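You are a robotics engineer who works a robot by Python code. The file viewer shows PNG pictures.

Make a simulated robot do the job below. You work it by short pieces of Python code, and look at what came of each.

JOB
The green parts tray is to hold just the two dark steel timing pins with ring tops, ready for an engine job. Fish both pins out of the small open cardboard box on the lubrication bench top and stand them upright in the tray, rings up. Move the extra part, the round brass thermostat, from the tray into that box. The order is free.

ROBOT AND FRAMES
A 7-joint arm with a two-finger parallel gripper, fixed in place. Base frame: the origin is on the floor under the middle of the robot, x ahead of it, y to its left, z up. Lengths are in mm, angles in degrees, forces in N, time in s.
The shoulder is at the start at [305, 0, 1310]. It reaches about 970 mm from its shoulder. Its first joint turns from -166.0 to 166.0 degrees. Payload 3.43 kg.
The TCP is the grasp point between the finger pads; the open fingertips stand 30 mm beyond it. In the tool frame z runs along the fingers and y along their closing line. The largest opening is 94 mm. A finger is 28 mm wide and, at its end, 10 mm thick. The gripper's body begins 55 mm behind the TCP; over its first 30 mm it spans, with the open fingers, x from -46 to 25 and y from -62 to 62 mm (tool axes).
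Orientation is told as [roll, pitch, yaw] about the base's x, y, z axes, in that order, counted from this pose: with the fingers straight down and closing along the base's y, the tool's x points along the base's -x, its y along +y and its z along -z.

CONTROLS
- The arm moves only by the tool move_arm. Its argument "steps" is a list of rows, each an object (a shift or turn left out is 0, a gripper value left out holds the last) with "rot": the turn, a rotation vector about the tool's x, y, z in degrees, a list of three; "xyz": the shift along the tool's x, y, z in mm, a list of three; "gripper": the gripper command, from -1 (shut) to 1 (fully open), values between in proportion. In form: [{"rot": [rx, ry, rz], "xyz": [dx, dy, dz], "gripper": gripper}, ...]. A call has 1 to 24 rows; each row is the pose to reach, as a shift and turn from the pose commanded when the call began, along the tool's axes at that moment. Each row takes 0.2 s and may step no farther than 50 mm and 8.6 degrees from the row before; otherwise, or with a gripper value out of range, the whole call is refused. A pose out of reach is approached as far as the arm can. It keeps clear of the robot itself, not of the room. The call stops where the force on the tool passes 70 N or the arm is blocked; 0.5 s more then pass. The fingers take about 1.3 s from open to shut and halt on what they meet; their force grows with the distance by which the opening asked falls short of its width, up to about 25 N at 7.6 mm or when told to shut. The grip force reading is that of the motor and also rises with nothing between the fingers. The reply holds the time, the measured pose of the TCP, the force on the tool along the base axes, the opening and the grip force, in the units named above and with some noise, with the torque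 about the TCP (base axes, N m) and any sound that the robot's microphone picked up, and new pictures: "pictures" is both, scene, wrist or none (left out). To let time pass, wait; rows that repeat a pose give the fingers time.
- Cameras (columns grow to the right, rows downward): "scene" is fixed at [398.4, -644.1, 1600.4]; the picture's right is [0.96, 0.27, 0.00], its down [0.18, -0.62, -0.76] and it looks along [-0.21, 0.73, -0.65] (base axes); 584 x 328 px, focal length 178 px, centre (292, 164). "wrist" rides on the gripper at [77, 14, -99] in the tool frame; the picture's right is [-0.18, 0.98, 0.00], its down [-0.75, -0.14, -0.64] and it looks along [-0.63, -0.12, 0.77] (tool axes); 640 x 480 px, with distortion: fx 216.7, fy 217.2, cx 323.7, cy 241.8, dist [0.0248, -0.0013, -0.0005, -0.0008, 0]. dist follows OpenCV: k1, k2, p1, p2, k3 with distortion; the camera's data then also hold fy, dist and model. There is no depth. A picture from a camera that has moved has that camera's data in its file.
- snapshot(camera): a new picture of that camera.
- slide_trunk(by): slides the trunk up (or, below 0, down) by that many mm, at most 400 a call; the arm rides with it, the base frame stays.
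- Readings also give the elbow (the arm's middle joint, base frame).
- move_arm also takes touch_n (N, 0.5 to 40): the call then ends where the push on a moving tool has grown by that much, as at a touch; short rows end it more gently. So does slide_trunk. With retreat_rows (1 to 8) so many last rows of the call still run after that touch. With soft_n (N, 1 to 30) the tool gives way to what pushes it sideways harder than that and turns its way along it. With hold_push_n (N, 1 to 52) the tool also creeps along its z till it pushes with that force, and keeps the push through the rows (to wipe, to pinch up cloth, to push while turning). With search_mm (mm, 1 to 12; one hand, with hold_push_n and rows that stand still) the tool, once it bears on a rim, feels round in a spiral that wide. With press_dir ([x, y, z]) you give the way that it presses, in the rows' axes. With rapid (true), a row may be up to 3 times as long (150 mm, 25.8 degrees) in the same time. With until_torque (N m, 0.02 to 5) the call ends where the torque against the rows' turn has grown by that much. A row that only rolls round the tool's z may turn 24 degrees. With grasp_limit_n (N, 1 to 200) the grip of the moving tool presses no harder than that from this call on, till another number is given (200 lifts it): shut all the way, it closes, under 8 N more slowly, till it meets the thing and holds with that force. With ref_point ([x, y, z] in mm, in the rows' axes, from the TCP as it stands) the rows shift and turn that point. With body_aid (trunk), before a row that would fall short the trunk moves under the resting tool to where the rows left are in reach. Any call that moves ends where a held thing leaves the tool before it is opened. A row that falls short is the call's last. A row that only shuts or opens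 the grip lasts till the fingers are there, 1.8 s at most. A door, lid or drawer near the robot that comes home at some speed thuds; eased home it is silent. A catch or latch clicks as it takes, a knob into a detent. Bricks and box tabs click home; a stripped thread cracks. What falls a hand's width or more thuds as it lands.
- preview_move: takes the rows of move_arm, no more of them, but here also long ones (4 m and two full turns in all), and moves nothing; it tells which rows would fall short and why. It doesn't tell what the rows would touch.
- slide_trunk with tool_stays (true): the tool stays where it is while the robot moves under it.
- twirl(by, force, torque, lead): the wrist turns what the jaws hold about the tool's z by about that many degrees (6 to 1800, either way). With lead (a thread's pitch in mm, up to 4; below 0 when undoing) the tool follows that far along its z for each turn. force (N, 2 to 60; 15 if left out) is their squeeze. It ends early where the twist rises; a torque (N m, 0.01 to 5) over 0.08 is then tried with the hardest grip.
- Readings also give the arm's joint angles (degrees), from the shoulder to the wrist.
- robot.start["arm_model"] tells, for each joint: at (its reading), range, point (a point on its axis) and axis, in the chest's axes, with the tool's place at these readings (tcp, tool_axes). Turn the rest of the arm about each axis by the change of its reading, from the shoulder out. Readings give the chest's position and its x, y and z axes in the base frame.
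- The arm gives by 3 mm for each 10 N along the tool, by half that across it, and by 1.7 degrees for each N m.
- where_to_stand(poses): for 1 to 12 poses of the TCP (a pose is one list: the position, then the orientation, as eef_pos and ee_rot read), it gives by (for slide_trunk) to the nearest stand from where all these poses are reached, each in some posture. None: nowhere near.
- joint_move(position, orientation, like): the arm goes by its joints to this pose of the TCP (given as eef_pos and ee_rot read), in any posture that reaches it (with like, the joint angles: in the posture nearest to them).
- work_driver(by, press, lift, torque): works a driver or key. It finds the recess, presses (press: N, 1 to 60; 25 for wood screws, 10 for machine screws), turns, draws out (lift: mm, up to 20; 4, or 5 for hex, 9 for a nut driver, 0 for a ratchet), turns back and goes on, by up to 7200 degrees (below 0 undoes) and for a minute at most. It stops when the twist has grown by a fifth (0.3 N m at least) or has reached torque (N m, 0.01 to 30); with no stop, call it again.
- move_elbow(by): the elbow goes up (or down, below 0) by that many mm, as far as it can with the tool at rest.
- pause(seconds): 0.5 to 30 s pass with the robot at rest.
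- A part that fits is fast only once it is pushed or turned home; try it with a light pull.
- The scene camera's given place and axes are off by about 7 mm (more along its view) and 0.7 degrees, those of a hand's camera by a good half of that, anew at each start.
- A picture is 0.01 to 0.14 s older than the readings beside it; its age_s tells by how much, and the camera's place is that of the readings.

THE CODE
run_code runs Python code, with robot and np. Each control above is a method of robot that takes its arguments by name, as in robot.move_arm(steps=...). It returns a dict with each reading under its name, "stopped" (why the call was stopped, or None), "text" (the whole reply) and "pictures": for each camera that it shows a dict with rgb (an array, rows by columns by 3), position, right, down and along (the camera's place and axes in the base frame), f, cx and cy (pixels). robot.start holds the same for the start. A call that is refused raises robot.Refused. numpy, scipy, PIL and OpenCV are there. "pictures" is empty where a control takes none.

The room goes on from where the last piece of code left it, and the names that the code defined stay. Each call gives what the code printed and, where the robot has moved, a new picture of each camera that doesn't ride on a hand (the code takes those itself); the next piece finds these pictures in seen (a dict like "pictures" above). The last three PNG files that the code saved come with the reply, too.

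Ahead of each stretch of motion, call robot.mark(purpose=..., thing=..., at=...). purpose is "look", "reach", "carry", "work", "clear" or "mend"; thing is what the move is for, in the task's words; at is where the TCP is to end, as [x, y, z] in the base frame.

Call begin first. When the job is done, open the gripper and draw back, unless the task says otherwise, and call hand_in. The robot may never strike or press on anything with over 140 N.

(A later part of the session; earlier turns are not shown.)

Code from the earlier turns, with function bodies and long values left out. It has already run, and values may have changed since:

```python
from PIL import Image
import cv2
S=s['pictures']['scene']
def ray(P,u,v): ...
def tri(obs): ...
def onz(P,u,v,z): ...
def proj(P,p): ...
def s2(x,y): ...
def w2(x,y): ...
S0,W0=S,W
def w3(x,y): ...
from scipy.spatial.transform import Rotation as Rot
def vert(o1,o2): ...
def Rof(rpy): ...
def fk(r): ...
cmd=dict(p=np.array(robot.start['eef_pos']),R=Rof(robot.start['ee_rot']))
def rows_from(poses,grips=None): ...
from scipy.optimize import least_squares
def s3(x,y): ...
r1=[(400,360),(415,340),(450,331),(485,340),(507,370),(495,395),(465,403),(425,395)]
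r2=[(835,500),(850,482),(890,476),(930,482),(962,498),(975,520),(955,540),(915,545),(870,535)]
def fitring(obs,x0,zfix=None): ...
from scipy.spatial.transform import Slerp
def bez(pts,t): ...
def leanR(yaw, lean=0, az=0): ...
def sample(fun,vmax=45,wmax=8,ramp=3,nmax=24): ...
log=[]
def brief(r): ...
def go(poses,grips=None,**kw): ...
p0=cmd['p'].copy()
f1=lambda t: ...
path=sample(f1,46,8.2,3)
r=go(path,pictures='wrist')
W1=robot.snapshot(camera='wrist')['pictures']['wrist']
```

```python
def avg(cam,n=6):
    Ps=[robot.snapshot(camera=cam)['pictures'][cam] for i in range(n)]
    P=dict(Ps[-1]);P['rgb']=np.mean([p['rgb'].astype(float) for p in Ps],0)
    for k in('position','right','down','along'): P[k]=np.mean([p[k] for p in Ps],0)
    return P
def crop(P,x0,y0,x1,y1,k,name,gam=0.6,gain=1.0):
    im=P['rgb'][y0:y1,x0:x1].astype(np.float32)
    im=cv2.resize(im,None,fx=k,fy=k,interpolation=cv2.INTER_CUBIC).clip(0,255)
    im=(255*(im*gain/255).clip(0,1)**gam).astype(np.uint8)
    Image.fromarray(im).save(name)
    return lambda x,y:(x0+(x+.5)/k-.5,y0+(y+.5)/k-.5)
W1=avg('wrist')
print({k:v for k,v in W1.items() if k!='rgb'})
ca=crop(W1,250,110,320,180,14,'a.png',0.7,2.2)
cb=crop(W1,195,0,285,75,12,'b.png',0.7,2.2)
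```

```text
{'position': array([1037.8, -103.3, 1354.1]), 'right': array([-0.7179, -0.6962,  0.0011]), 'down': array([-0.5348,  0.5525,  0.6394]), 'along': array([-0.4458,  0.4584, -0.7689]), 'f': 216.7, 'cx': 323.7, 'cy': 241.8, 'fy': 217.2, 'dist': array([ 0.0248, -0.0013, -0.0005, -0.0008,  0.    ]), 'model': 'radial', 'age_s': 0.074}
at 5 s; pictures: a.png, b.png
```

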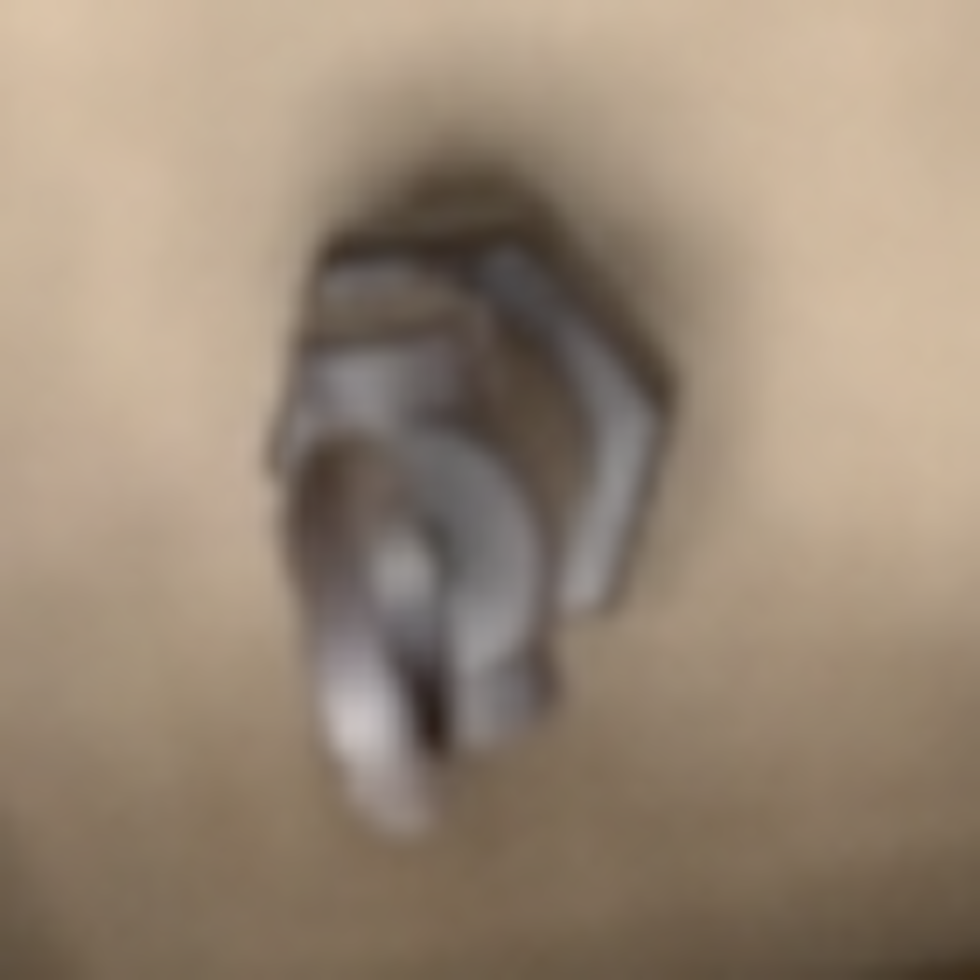

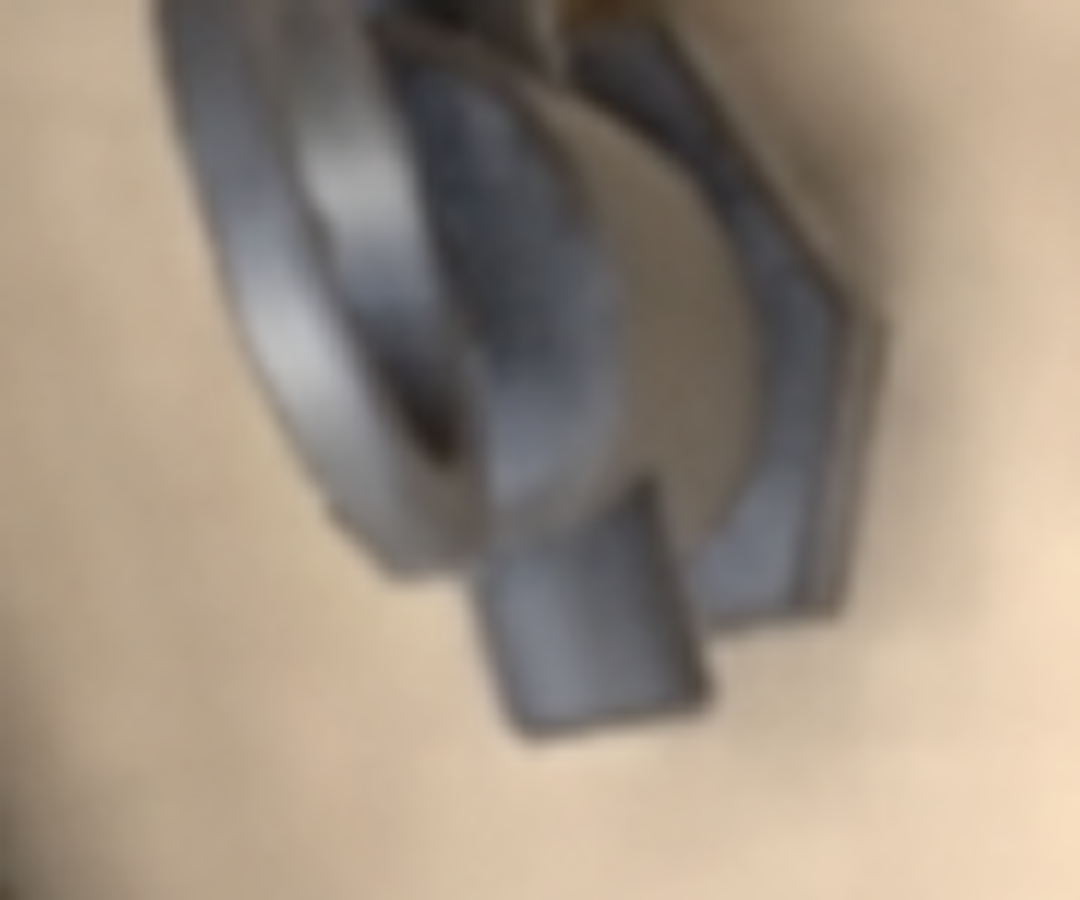

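```python
print('ring1',tri([(S0,*s3(453,367)),(W1,*ca(368,630))]))
print('ring2',tri([(S0,*s3(905,510)),(W1,*cb(330,230))]))
print('box near corners',tri([(S0,*s3(222,303)),(W1,*w2(713,413))]),tri([(S0,*s3(325,125)),(W1,*w2(462,452))]))
print('tray rim b',tri([(S0,*s2(503,523)),(W1,*w2(1133,409))]),tri([(S0,*s2(503,523)),(W1,*w2(1133,409)),(W0,*w3(1068,915))]))
for z in (1025,1030,1035):
    print(z,'tray bot',onz(W1,*w2(1052,360),z),onz(W1,*w2(1222,91),z),'box in',onz(W1,*w2(697,347),z),onz(W1,*w2(507,386),z),onz(W1,*w2(318,0),z))
    print('  hex2',[onz(W1,*cb(*p),z) for p in[(885,320),(843,610),(660,20)]])
    print('  hex1',[onz(W1,*ca(*p),z+8) for p in[(325,250),(520,245),(668,400),(610,605),(272,460)]])
for z in (1070,1080):
    print('bar2',[onz(W1,*cb(*p),z) for p in[(520,740),(712,705),(650,480),(470,580)]])
    print('bar1',[onz(W1,*ca(*p),z) for p in[(320,300),(470,290),(555,700),(460,745)]])
print('ring2 edge',[onz(W1,*cb(*p),1120) for p in[(200,20),(245,230),(310,380)]])
print('bench edge',[onz(W1,*w2(*p),1030) for p in[(10,484),(640,479),(1270,472)]])
print('box rim',[onz(W1,*w2(*p),1125) for p in[(185,0),(462,452),(713,413),(660,0)]])
print('case',[onz(W1,*w2(*p),1030) for p in[(200,190),(80,0)]])
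```

```text
ring1 (array([1016.5,    5.9, 1070.3]), [1.1, 1.1])
ring2 (array([1111.2,  -57.5, 1091.6]), [5.5, 5.5])
box near corners (array([ 905.6,  -27.8, 1108.4]), [1.5, 1.5]) (array([1006.3,  121.4, 1097.1]), [0.3, 0.3])
tray rim b (array([ 692.4, -219.8, 1091.2]), [3.1, 3.1]) (array([ 693.6, -224.5, 1093. ]), [6.8, 3.7, 8.2])
1025 tray bot [ 706.5 -219.  1025. ] [ 814.9 -327.3 1025. ] box in [ 916.1  -33.5 1025. ] [1004.1   98.4 1025. ] [1185.2  -18.3 1025. ]
  hex2 [array([1097.2,  -80.4, 1025. ]), array([1089.3,  -61.8, 1025. ]), array([1120.6,  -81.7, 1025. ])]
  hex1 [array([1037.9,   -6.6, 1033. ]), array([1025. ,  -19.9, 1033. ]), array([1006.3,  -19.2, 1033. ]), array([ 9.982e+02, -2.000e-01,  1.033e+03]), array([1030.8,   12.4, 1033. ])]
1030 tray bot [ 711.6 -217.2 1030. ] [ 818.3 -323.9 1030. ] box in [ 917.9  -34.5 1030. ] [1004.7   95.3 1030. ] [1182.9  -19.6 1030. ]
  hex2 [array([1096.3,  -80.7, 1030. ]), array([1088.5,  -62.4, 1030. ]), array([1119.3,  -82. , 1030. ])]
  hex1 [array([1037.9,   -8.1, 1038. ]), array([1025.2,  -21.2, 1038. ]), array([1006.8,  -20.5, 1038. ]), array([ 998.8,   -1.8, 1038. ]), array([1030.9,   10.6, 1038. ])]
1035 tray bot [ 716.6 -215.4 1035. ] [ 821.7 -320.5 1035. ] box in [ 919.8  -35.6 1035. ] [1005.2   92.2 1035. ] [1180.7  -20.9 1035. ]
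  hex2 [array([1095.4,  -81.1, 1035. ]), array([1087.7,  -63.1, 1035. ]), array([1118.1,  -82.4, 1035. ])]
  hex1 [array([1037.9,   -9.6, 1043. ]), array([1025.4,  -22.5, 1043. ]), array([1007.3,  -21.9, 1043. ]), array([ 999.4,   -3.4, 1043. ]), array([1031. ,    8.8, 1043. ])]
bar2 [array([1096.8,  -42. , 1070. ]), array([1086.7,  -55.1, 1070. ]), array([1097.3,  -63.1, 1070. ]), array([1104.5,  -47.9, 1070. ])]
bar1 [array([1036. ,  -14.3, 1070. ]), array([1027.4,  -23.8, 1070. ]), array([1001.1,   -1.9, 1070. ]), array([1004.9,    7.5, 1070. ])]
bar2 [array([1094.7,  -44.2, 1080. ]), array([1084.9,  -56.8, 1080. ]), array([1095.2,  -64.6, 1080. ]), array([1102.1,  -49.9, 1080. ])]
bar1 [array([1036.1,  -17.5, 1080. ]), array([1027.7,  -26.6, 1080. ]), array([1002.4,   -5.5, 1080. ]), array([1006. ,    3.6, 1080. ])]
ring2 edge [array([1116.1,  -68.6, 1120. ]), array([1110.4,  -62.3, 1120. ]), array([1104.5,  -59. , 1120. ])]
bench edge [array([1274.7,  501.7, 1030. ]), array([ 859.8,   90.6, 1030. ]), array([ 449.3, -317.2, 1030. ])]
box rim [array([1172.3,  -11.6, 1125. ]), array([1009.6,   97.3, 1125. ]), array([ 915.5,  -34.1, 1125. ]), array([1055.6, -128.3, 1125. ])]
case [array([1206.9,  112.7, 1030. ]), array([1263.2,   62.5, 1030. ])]
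at 5 s; pictures: none, as the robot has not moved
```

```python
S1=avg('scene')
c1=crop(W1,215,165,385,245,8,'a.png',0.7,1.8)
c2=crop(W1,500,20,640,260,5,'b.png',0.7,1.5)
c3=crop(S1,315,205,475,328,9,'c.png',0.8,1.0)
```

```text
at 5 s; pictures: a.png, b.png, c.png
```

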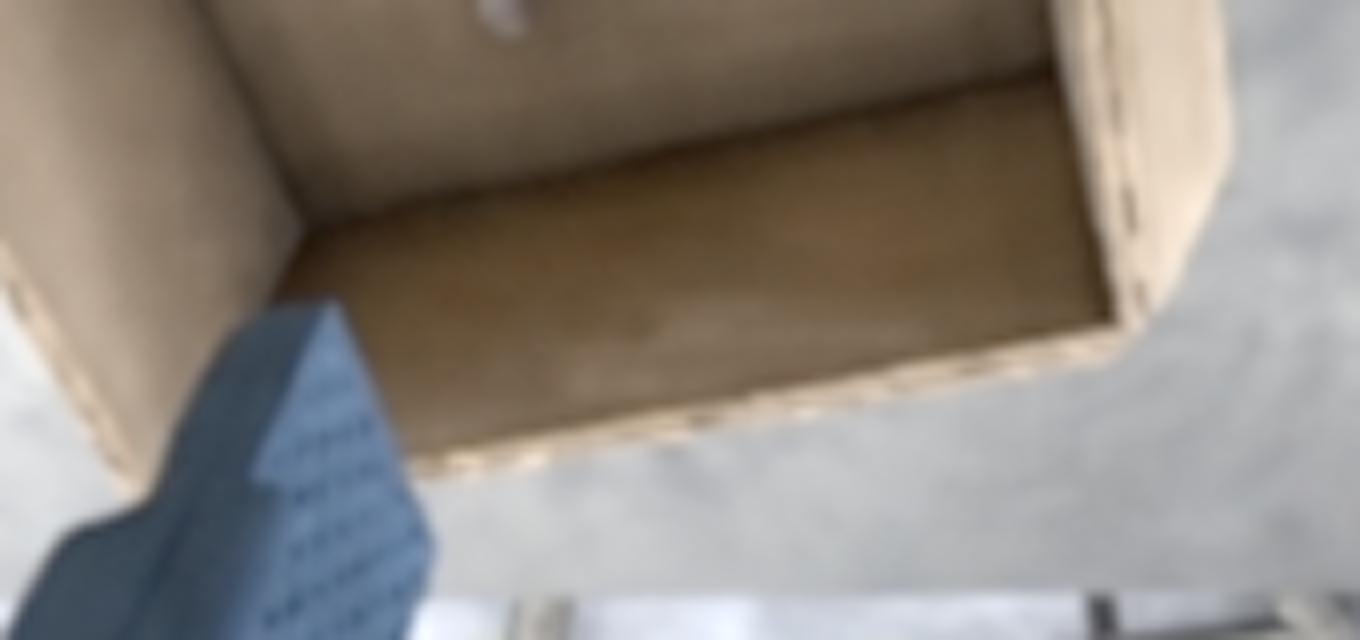

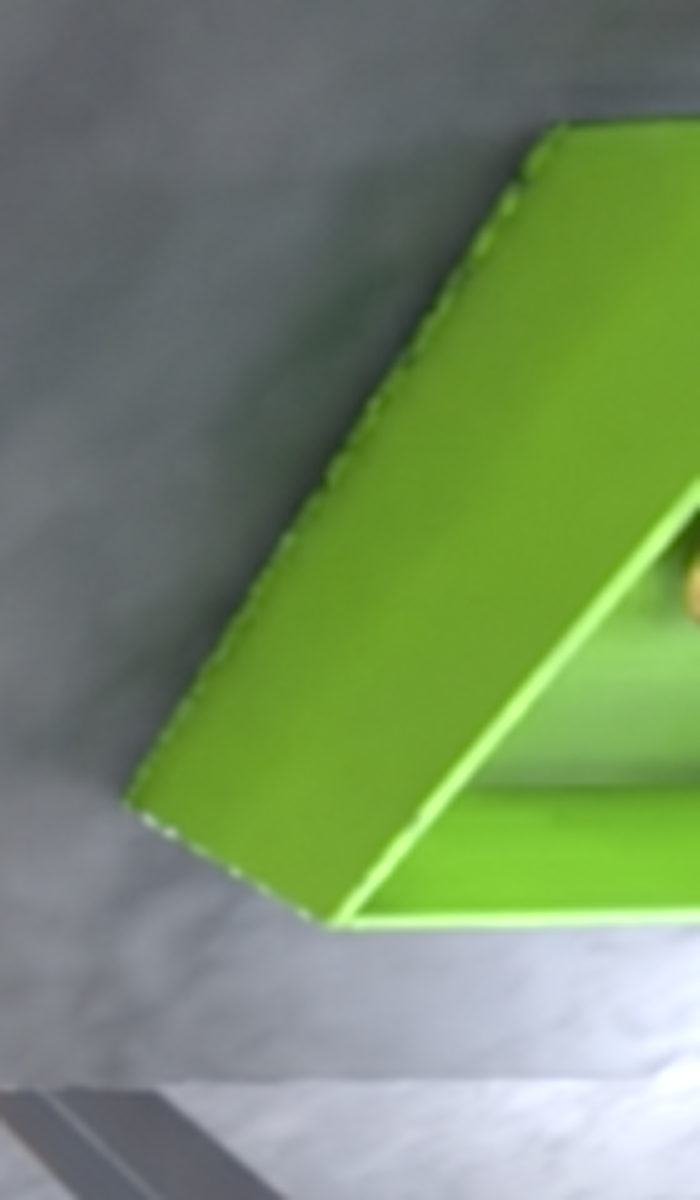

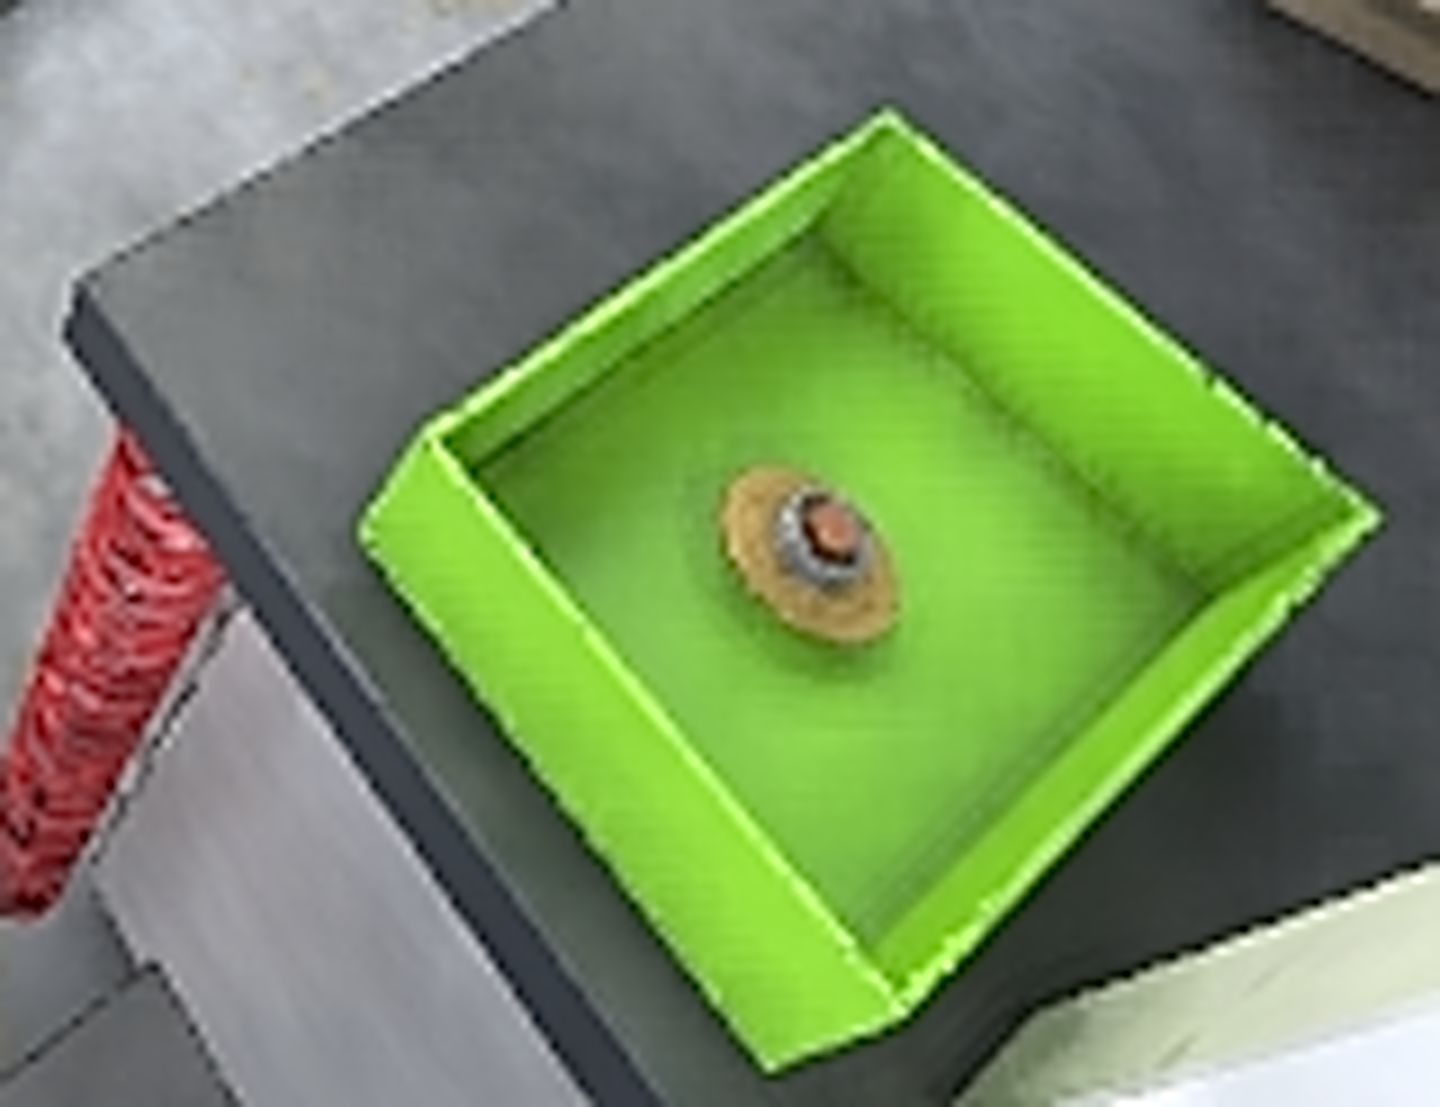

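```python
def adj(P,x):
    B=np.c_[P['right'],P['down'],P['along']]
    U,_,Vt=np.linalg.svd(B);B=U@Vt
    Q=dict(P);Q['position']=P['position']+B@x[:3]
    B2=B@Rot.from_rotvec(np.radians(x[3:6])).as_matrix()
    Q['right'],Q['down'],Q['along']=B2.T;return Q
views={'S':S1,'W0':W0,'W1':W1}
obs=[('ta1','S',c3(430,432)),('tb1','S',c3(888,110)),('tc1','S',c3(1380,518)),('td1','S',c3(905,1012)),('ta0','S',c3(358,533)),('td0','S',c3(768,1075)),
('ta1','W0',w3(578,612)),('tb1','W0',w3(1072,917)),('td1','W0',w3(300,902)),('ta0','W0',w3(556,470)),('td0','W0',w3(300,765)),
('tb1','W1',c2(330,928)),('tb0','W1',c2(126,803)),('tc0','W1',c2(553,124)),
('bc','S',c3(82,283)),('bc','W0',w3(728,140)),
('th','S',c3(833,528)),('th','W0',w3(675,825)),
('bx1','S',s3(226,299)),('bx1','W1',c1(1116,324)),('bx0','W1',c1(1055,68)),('by0','W1',c1(305,225)),('by1','S',s3(328,135)),
('r1','S',s3(453,367)),('r1','W1',ca(368,630)),('r2','S',s3(905,510)),('r2','W1',cb(330,230))]
edge=[('S',c3(540,10)),('S',s2(1060,8)),('W1',w2(10,484)),('W1',c1(900,598)),('W1',c2(600,1081))]
names=['cs','cw','tray','zb','bc','th','bx','by','zbox','r1','r2','ea']
x0=dict(cs=np.zeros(6),cw=np.zeros(6),tray=[660,-360,45,225,155,75],zb=[1020],bc=[417,-327],th=[655,-365,1060],bx=[905,-28],by=[1005,110],zbox=[1105],r1=[1016,5,1075],r2=[1111,-57,1080],ea=[45])
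def unpack(x):
    d={};i=0
    for k in x0: n=len(x0[k]);d[k]=x[i:i+n];i+=n
    return d
def model(d):
    cx,cy,a,L,Wd,H=d['tray'];a=np.radians(a);u=np.array([np.cos(a),np.sin(a)]);v=np.array([-u[1],u[0]]);zb=d['zb'][0];M={}
    for n,(i,j) in dict(a=(-1,1),b=(1,1),c=(1,-1),d=(-1,-1)).items():
        xy=np.array([cx,cy])+i*L/2*u+j*Wd/2*v;M['t'+n+'0']=np.r_[xy,zb];M['t'+n+'1']=np.r_[xy,zb+H]
    M['bc']=np.r_[d['bc'],zb];M['th']=d['th']
    for n in('bx','by'): M[n+'0']=np.r_[d[n],zb+4];M[n+'1']=np.r_[d[n],d['zbox']]
    for k in d:
        if k[0] in 'rp': M[k]=d[k]
    return M
def res(x):
    d=unpack(x);M=model(d);V={k:adj(P,d['cs'] if k[0]=='S' else d['cw']) for k,P in views.items()};o=[]
    for n,v,uv in obs: o+=list((proj(V[v],M[n])-uv)/(1.5 if n[0]=='r' else 0.5))
    a=np.radians(d['ea'][0]);nn=np.array([-np.sin(a),np.cos(a)])
    for v,uv in edge:
        oo,dd=ray(V[v],*uv);p=oo+dd*(d['zb'][0]-oo[2])/dd[2];o.append((p[:2]-d['bc'])@nn/2.5)
    o+=list(d['cs']/[4,4,7,.45,.45,.45]);o+=list(d['cw']/[2.2,2.2,3.5,.25,.25,.25]);o.append((d['r1'][2]-d['r2'][2])/5)
    return np.array(o)
f=least_squares(res,np.concatenate([np.array(v,float) for v in x0.values()]),diff_step=None,x_scale=1.0)
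D=unpack(f.x);sd=unpack(np.sqrt(np.diag(np.linalg.inv(f.jac.T@f.jac))))
for k in D: print(k,D[k].round(1),sd[k].round(1))
print(f.cost,f.fun.round(1))
```

```text
cs [-1.3  1.  -6.1 -0.   0.5 -0.3] [2.9 3.  3.9 0.2 0.2 0.2]
cw [ 2.4 -0.2 -0.  -0.2  0.3 -0.1] [1.8 1.9 2.6 0.2 0.2 0.2]
tray [ 669.7 -360.7   44.7  232.7  158.    78.5] [1.  1.3 0.3 1.5 1.  0.9]
zb [1017.8] [3.2]
bc [ 425.7 -322.9] [1.5 1.6]
th [ 670.6 -358.8 1052.1] [2.5 2.  4.7]
bx [912.6 -33.1] [1.5 1.3]
by [1000.7   98.6] [2.1 2.2]
zbox [1118.7] [3.2]
r1 [1015.3   -6.2 1094.4] [2.4 2.9 5.8]
r2 [1109.7  -64.1 1099.5] [3.2 2.2 6.1]
ea [44.8] [0.2]
23.44209581532912 [-1.7 -0.1 -0.4  1.   0.3  0.6 -0.2  0.1  0.8 -0.1  1.3 -0.9 -0.  -0.5
  2.  -1.4 -1.2  0.8 -0.3  1.4  0.  -0.9  1.2 -0.8 -2.  -0.5  0.4  0.7
 -0.8 -0.4 -0.1  0.7  0.  -0.  -0.  -0.   0.3  1.2 -0.9 -0.2  1.   0.7
  0.2 -0.6 -0.1 -2.   0.8 -0.9  0.2  0.1 -0.9  0.9 -0.2 -0.1  1.  -0.
 -0.1 -0.1 -0.7 -0.3  0.3 -0.9 -0.1  1.1 -0.8  1.1 -0.1 -0.  -0.9  1.1
 -0.2 -1. ]
at 5 s; pictures: none, as the robot has not moved
```

```python
def line(p1,R1,via=None,**k):
    p0=cmd['p'].copy();sl=Slerp([0,1],Rot.from_matrix([cmd['R'],R1]))
    pts=[p0]+list(via or [])+[np.array(p1,float)]
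    return sample(lambda t:(bez(pts,t),sl(t).as_matrix()),**k)
def gv(wd): return wd/94*2-1
robot.mark(purpose='reach',thing='near timing pin in the cardboard box',at=[1015,-6,1160])
path=line((1015,-6,1160),leanR(143),via=[(1012,-10,1215)],vmax=35,ramp=2);print(len(path))
r=go(path,[gv(44)]*len(path))
W2=avg('wrist')
Image.fromarray((255*(W2['rgb']/255)**0.7).astype(np.uint8)).resize((1280,960),Image.LANCZOS).save('w.png')
print(proj(adj(W2,D['cw']),D['r1']))
```

```text
6
{'stopped': None, 'clock': 7.4, 'eef_pos': [1013.2, -5.0, 1161.3], 'ee_rot': [0.1, 0.1, 143.2], 'wrist_force': [-0.2, 0.2, 0.6], 'wrist_torque': [-0.01, -0.02, 0.02], 'gripper_width': 44.2, 'finger_force': 0.1, 'joint angles': [-25.8, 95.2, 89.7, 55.6, 85.7, 93.0, 6.8], 'elbow': [684.2, 137.5, 1343.0]}
  > joints allow a turn about the tool's z of: [160.0, -180.0]
[317.12616384 183.38693488]
at 7 s; pictures: scene, w.png
```

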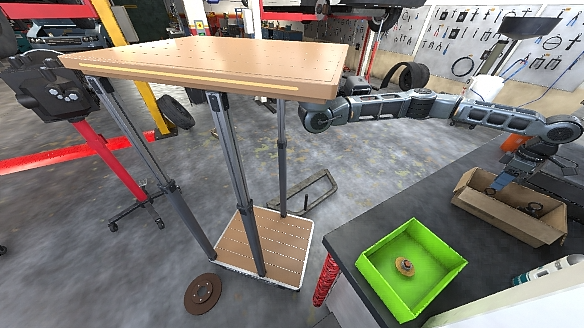

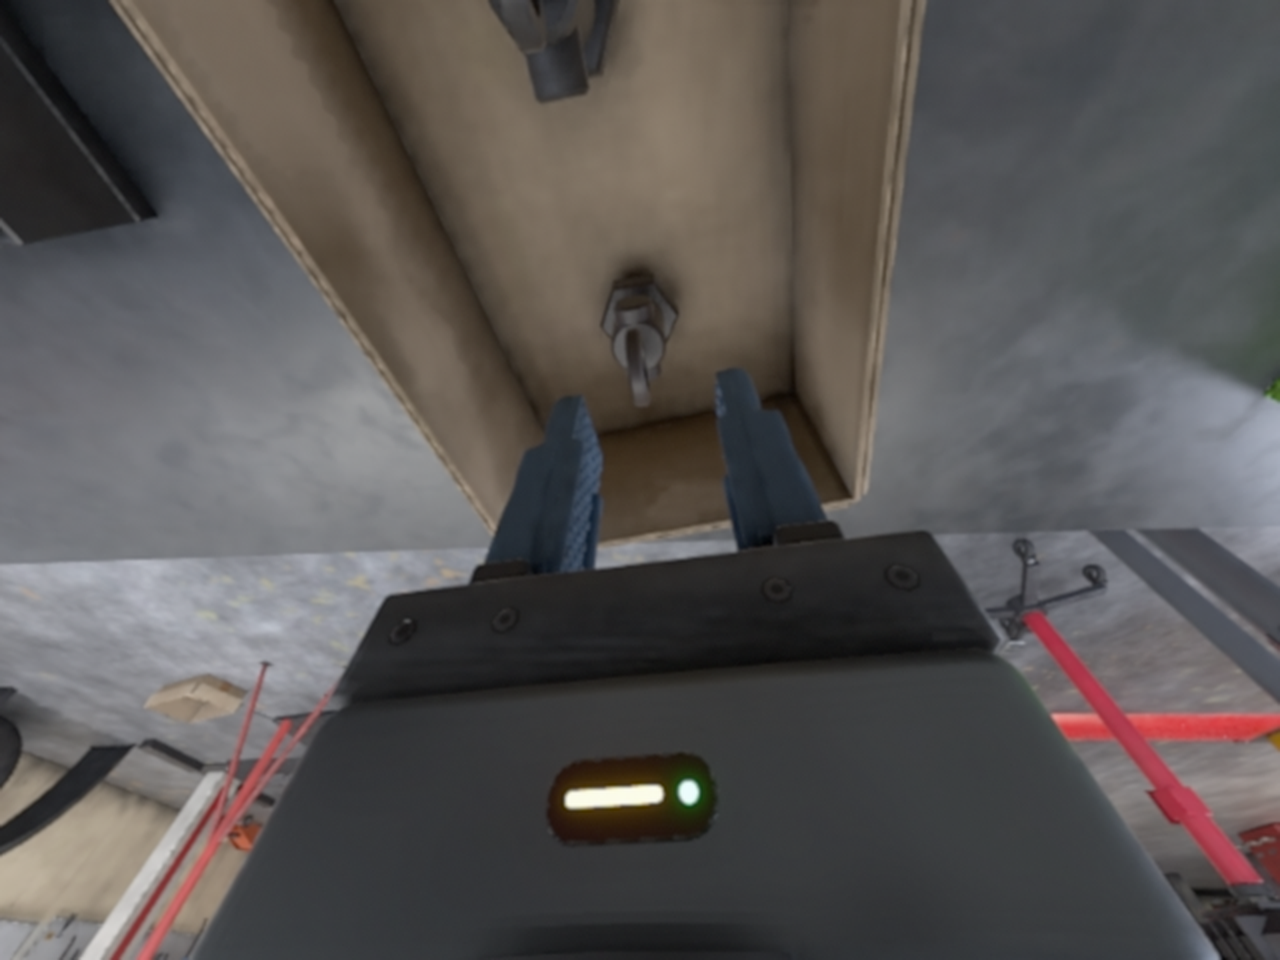

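```python
cc=crop(W2,280,125,360,215,12,'a.png',0.7,2.0)
cd=crop(W2,235,0,320,60,12,'b.png',0.7,2.0)
ce=crop(W2,370,185,450,260,12,'c.png',0.7,2.0)
```

```text
at 7 s; pictures: a.png, b.png, c.png
```

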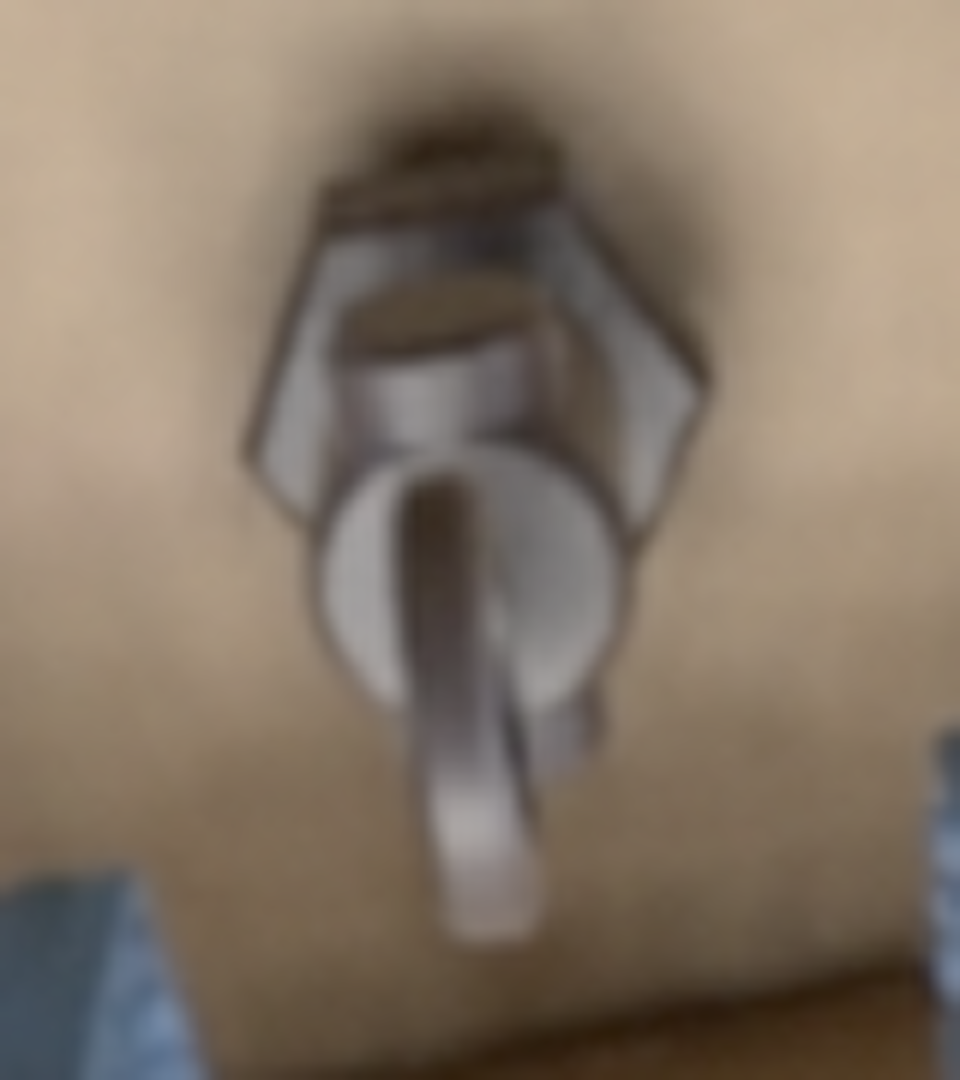

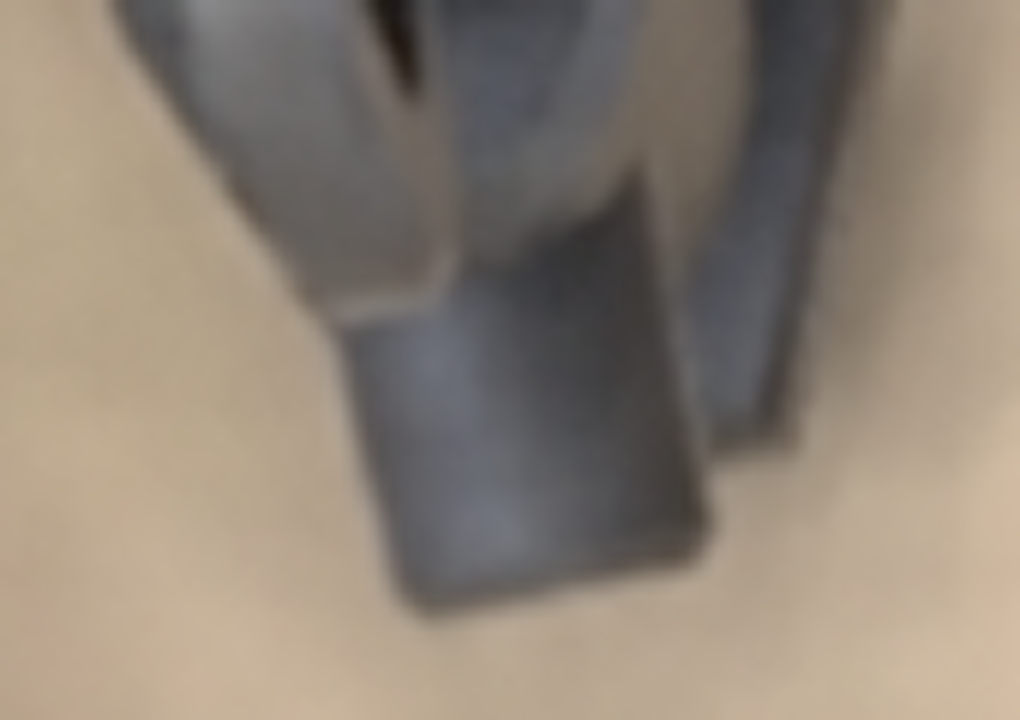

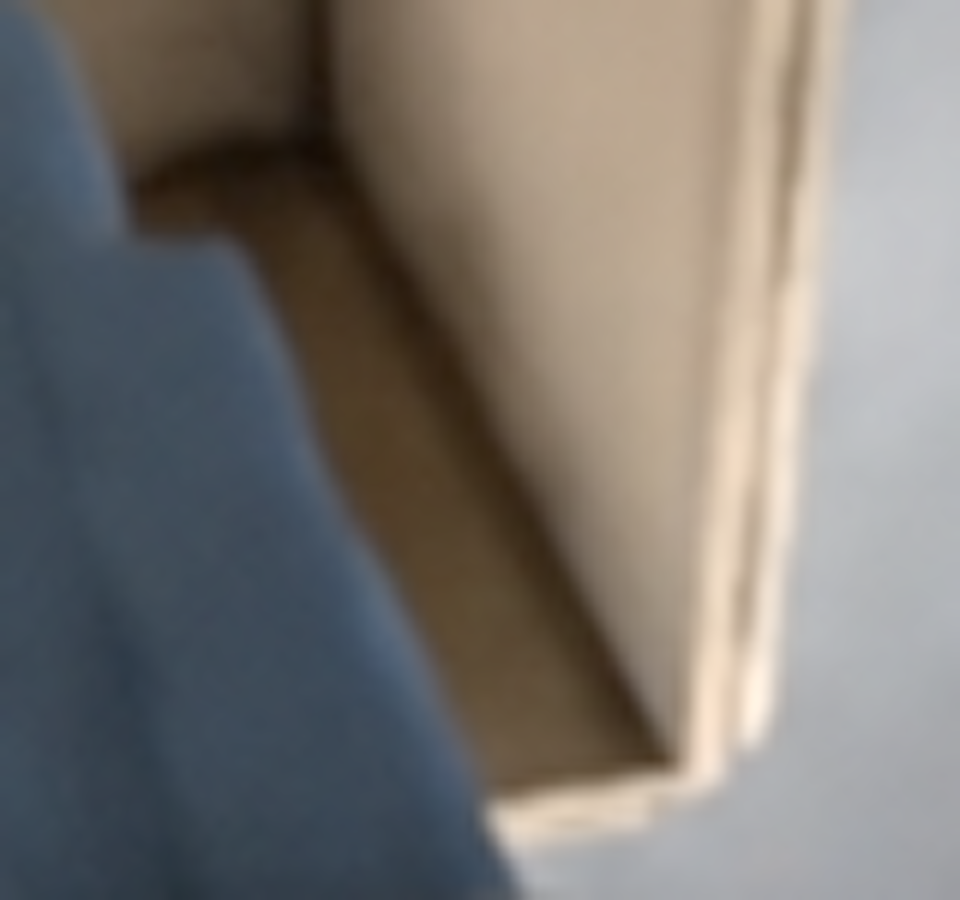

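```python
views['W2']=W2
obs+=[('bx1','W2',ce(678,768)),('bx0','W2',ce(325,150)),('r1','W2',cc(467,705)),
('pc1','W2',cc(472,585)),('pc1','W1',ca(420,555)),
('ph1','W2',cc(708,388)),('ph1','W1',ca(668,405)),
('ph2','W2',cc(245,458)),('ph2','W1',ca(272,460)),
('pb2','W2',cd(560,595)),('pb2','W1',cb(615,727)),
('ph3','W2',cd(797,445)),('ph3','W1',cb(843,612))]
edge+=[('W2',w2(10,563)),('W2',w2(420,549)),('W2',w2(1270,526))]
x0={k:D[k] for k in D};x0.update(pc1=[1015,-6,1075],ph1=[1005,-20,1030],ph2=[1030,10,1030],pb2=[1090,-50,1065],ph3=[1090,-62,1025])
def solve():
    global D,x0
    f=least_squares(res,np.concatenate([np.array(v,float) for v in x0.values()]))
    D=unpack(f.x);sd=unpack(np.sqrt(np.diag(np.linalg.inv(f.jac.T@f.jac))))
    for k in D: print(k,D[k].round(1),sd[k].round(1))
    print(f.cost,f.fun.round(1));x0={k:D[k] for k in D}
solve()
A2=adj(W2,D['cw']);A1=adj(W1,D['cw']);AS=adj(S1,D['cs'])
# along-axis heights for pin 1
def axis_h(P,uv,xy):
    o,d=ray(P,*uv);t=((np.array(xy)-o[:2])@d[:2])/(d[:2]@d[:2]);p=o+t*d;return p.round(1)
xy=(D['ph1'][:2]+D['ph2'][:2])/2;print('hex centre',xy)
print('collar',axis_h(A2,cc(472,585),xy),'ring',axis_h(A2,cc(467,705),xy),axis_h(AS,s3(453,367),xy))
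o,d1=ray(A2,*cc(440,470));o,d2=ray(A2,*cc(492,945));c=axis_h(A2,cc(467,705),xy);print('ring OD',np.linalg.norm(c-o)*np.arccos(d1@d2))
print('hex front',onz(A2,*cc(325,235),D['ph1'][2]),onz(A2,*cc(565,198),D['ph1'][2]),onz(A2,*cc(325,190),1022),onz(A2,*cc(560,150),1022))
print('ring line',[onz(A2,*cc(*p),z) for p,z in[((437,490),1085),((455,720),1105),((490,930),1103)]])
print('collar dia',onz(A2,*cc(318,590),1075),onz(A2,*cc(625,570),1075))
```

```text
cs [ 2.1 -1.1 -4.9 -0.2  0.4 -0.4] [2.6 2.9 3.4 0.2 0.2 0.2]
cw [-0.3 -0.5  0.5 -0.5  0.6 -0.1] [1.6 1.8 2.4 0.1 0.1 0.1]
tray [ 671.3 -359.6   44.9  232.4  157.3   78.4] [0.8 0.9 0.2 1.4 0.8 0.8]
zb [1019.9] [2.8]
bc [ 427.7 -323.1] [1.3 1.4]
th [ 672.  -358.1 1054.8] [2.4 1.8 4.4]
bx [912.2 -32. ] [1.2 1.1]
by [999.7  99.1] [1.6 1.8]
zbox [1118.4] [2.7]
r1 [1015.1   -5.  1094.7] [1.9 2.1 4.6]
r2 [1109.2  -62.  1100. ] [2.4 2.  5.4]
ea [44.8] [0.2]
pc1 [1013.9   -4.  1070.7] [1.7 1.9 4.7]
ph1 [1002.7  -20.6 1041.3] [1.8 1.6 5.1]
ph2 [1026.6   10.4 1039.8] [1.7 2.4 6.1]
pb2 [1085.9  -48.8 1077.8] [1.6 1.6 5.4]
ph3 [1084.4  -60.8 1025.6] [1.6 1.4 6. ]
36.58062986197181 [-1.6  0.1 -0.1  0.7  0.5  0.1 -0.1  0.4  0.9 -0.1  1.3 -1.   0.1 -0.2
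  1.7 -1.9 -0.9  0.7 -0.4  1.4 -0.  -1.2  1.  -0.6 -2.3 -0.8  0.9  1.
 -0.9 -0.5 -0.1  0.8  0.2 -0.2 -0.2 -0.2 -0.2  1.4 -0.2 -0.8  1.3  0.9
  0.2 -0.7 -0.3 -1.8  0.8 -0.9  0.4 -0.2 -1.   0.8 -0.2 -0.1 -0.9  0.9
  0.2 -1.2 -0.1  0.2 -0.2  0.3  0.3 -0.4  0.2 -0.4 -0.2  0.5  0.1 -0.1
 -0.1  0.2 -0.5 -1.2  0.7  1.9 -0.4 -0.9  0.6  1.3  1.   0.4  0.5  0.6
 -0.1 -0.8 -0.9 -0.7  0.5 -0.3 -0.7 -0.5  0.8 -1.  -0.2 -0.2  0.2 -2.
  2.6 -0.3 -1.1]
hex centre [1014.6615652    -5.10019653]
collar [1014.7   -5.1 1073.6] ring [1014.9   -4.9 1093.5] [1015.2   -5.7 1087.8]
ring OD 31.03439333839267
hex front [1033.3   -8.  1041.3] [1021.3  -22.9 1041.3] [1032.7   -5.8 1022. ] [1020.2  -21.8 1022. ]
ring line [array([1024. ,  -11.9, 1085. ]), array([1018.4,   -7.7, 1105. ]), array([1005.8,    2.7, 1103. ])]
collar dia [1023.1    2.4 1075. ] [1007.7  -13.9 1075. ]
at 7 s; pictures: none, as the robot has not moved
```

```python
G1=np.array([1016,-5.7,1109.]);RG=leanR(141.3)
robot.mark(purpose='reach',thing='near timing pin, by its ring',at=list(G1))
path=line(G1,RG,vmax=25,ramp=2);print(len(path))
r=go(path+[path[-1]],[gv(30)]*len(path)+[-1])
W3=avg('wrist',4)
cf=crop(W3,220,120,440,300,5,'a.png',0.7,1.6)
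```

```text
5
{'stopped': None, 'clock': 9.6, 'eef_pos': [1015.2, -6.1, 1110.0], 'ee_rot': [0.2, 0.1, 141.3], 'wrist_force': [0.0, -0.1, 1.0], 'wrist_torque': [-0.02, -0.02, 0.0], 'gripper_width': 12.2, 'finger_force': 25.0, 'joint angles': [-25.8, 91.6, 91.6, 55.8, 87.6, 89.4, 8.6], 'elbow': [686.2, 140.8, 1317.3]}
  > joints allow a turn about the tool's z of: [160.0, -180.0]
at 10 s; pictures: scene, a.png
```

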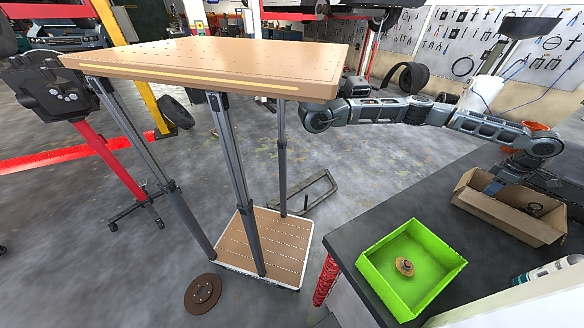

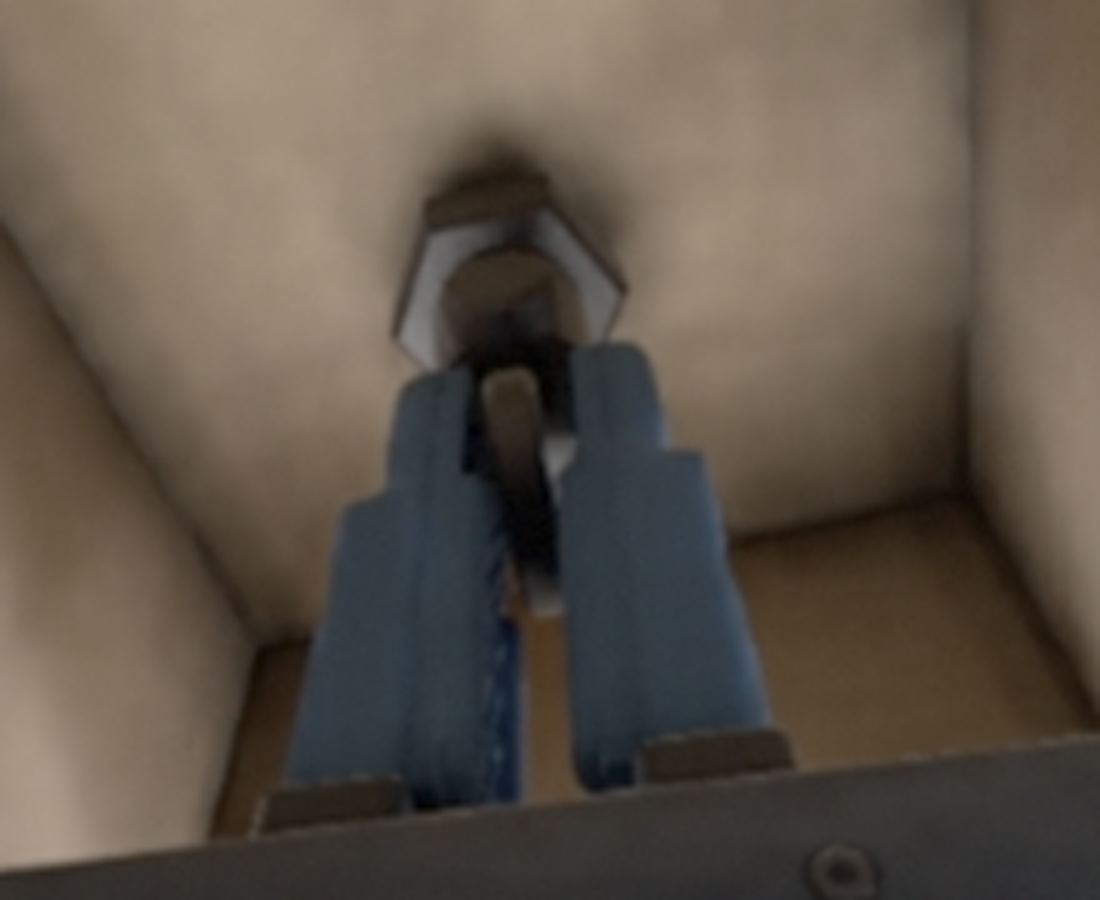

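```python
W3=avg('wrist',10)
cf=crop(W3,290,165,360,255,12,'a.png',0.55,3.0)
A3=adj(W3,D['cw'])
Rn=Rof(r['ee_rot']);pn=np.array(r['eef_pos'])
im=np.array(Image.open('a.png'))
def dr(im,P,p,x0_,y0_,k,col):
    u=proj(P,p);cv2.circle(im,(int((u[0]-x0_+.5)*k),int((u[1]-y0_+.5)*k)),4,col,-1)
for y in(-6.1,6.1):
    for x,z in[(14,30),(7,30),(14,15),(14,0),(0,30)]:
        dr(im,A3,pn+Rn@[x,y,z],290,165,12,(255,0,0))
Image.fromarray(im).save('b.png')
S2=avg('scene');cg=crop(S2,470,160,560,230,12,'c.png',0.6,1.3)
```

```text
at 10 s; pictures: a.png, b.png, c.png
```

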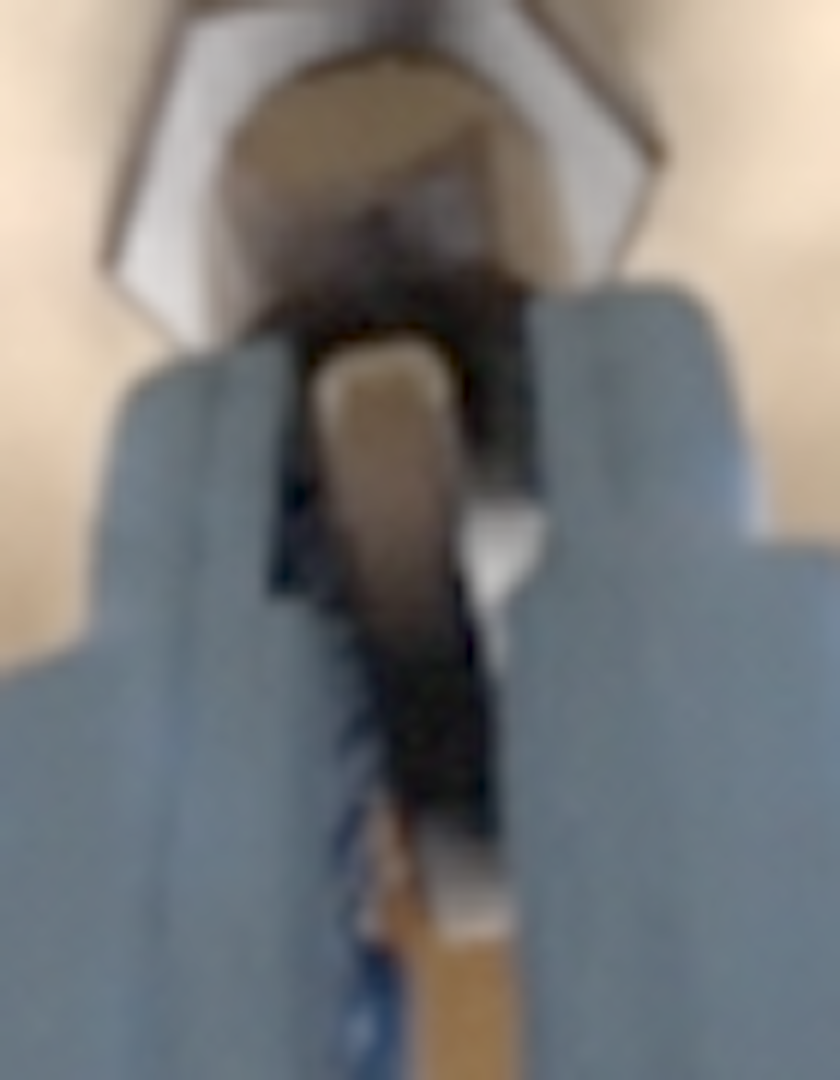

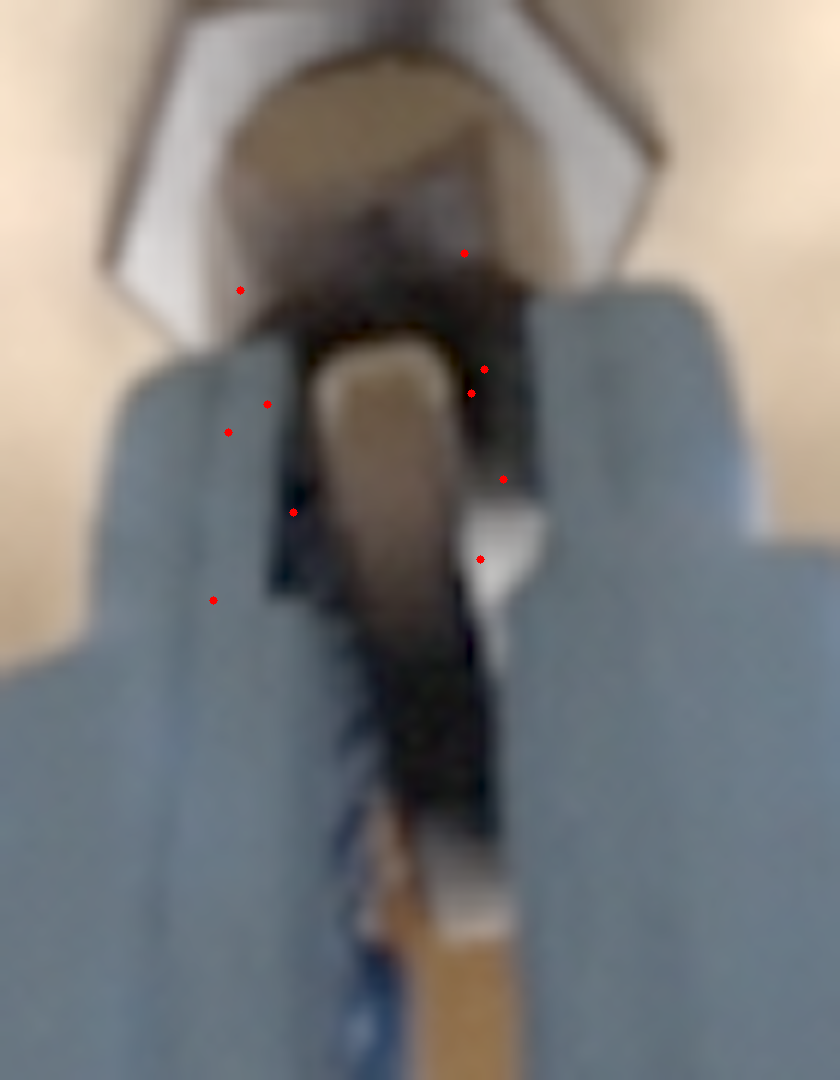

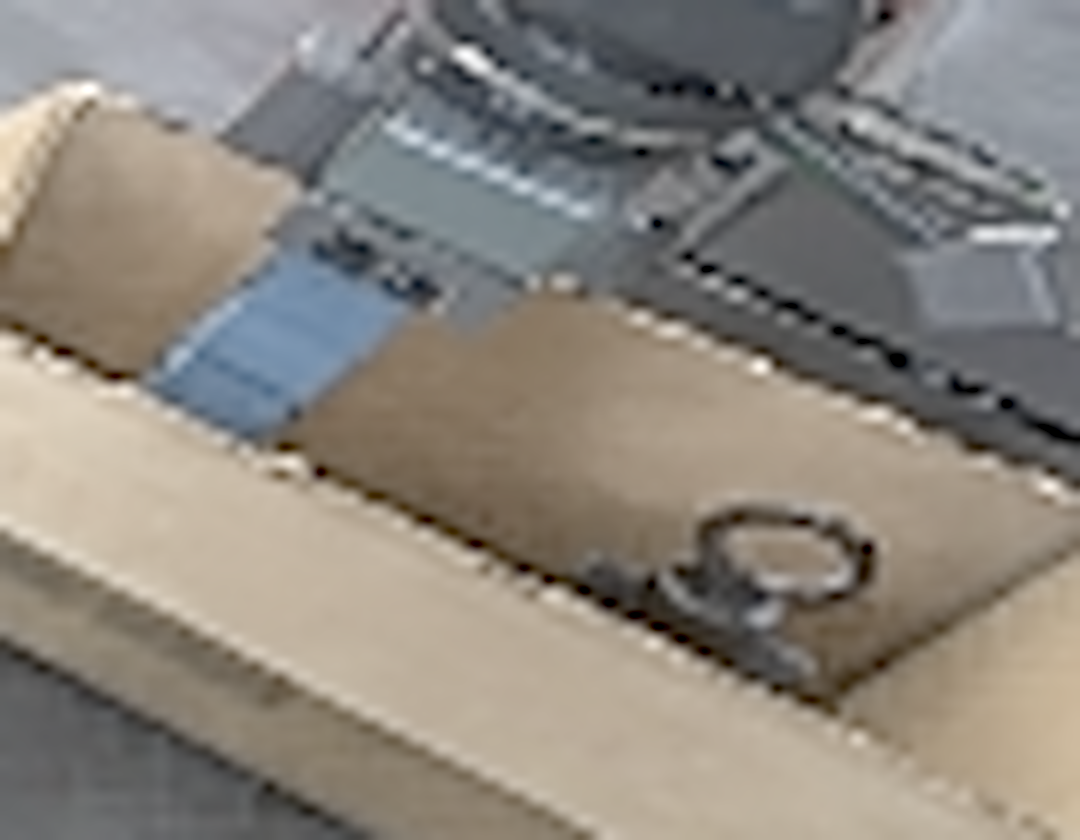

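```python
robot.mark(purpose='carry',thing='near timing pin to the green tray',at=[724,-307,1110])
path=line(cmd['p']+[0,0,22],RG,vmax=15,ramp=1);print(len(path))
r=go(path)
W4=avg('wrist',6)
cf=crop(W4,220,120,440,300,5,'a.png',0.7,1.6)
d=np.abs(W4['rgb']-W3['rgb'])[150:250,295:350].mean();print(d)
Image.fromarray(np.hstack([cv2.resize((255*(P['rgb'][145:255,285:360]*2.5/255).clip(0,1)**.6).astype(np.uint8),None,fx=8,fy=8,interpolation=cv2.INTER_CUBIC) for P in(W3,W4)])).save('b.png')
```

```text
3
{'stopped': None, 'clock': 10.7, 'eef_pos': [1014.5, -6.3, 1133.2], 'ee_rot': [0.3, 0.1, 141.3], 'wrist_force': [0.6, 0.4, -2.1], 'wrist_torque': [0.0, 0.04, 0.04], 'gripper_width': 12.1, 'finger_force': 24.9, 'joint angles': [-26.0, 93.3, 90.8, 56.2, 86.6, 91.1, 8.3], 'elbow': [683.8, 140.1, 1331.5]}
  > joints allow a turn about the tool's z of: [160.0, -180.0]
4.150583838383838
at 11 s; pictures: scene, a.png, b.png
```

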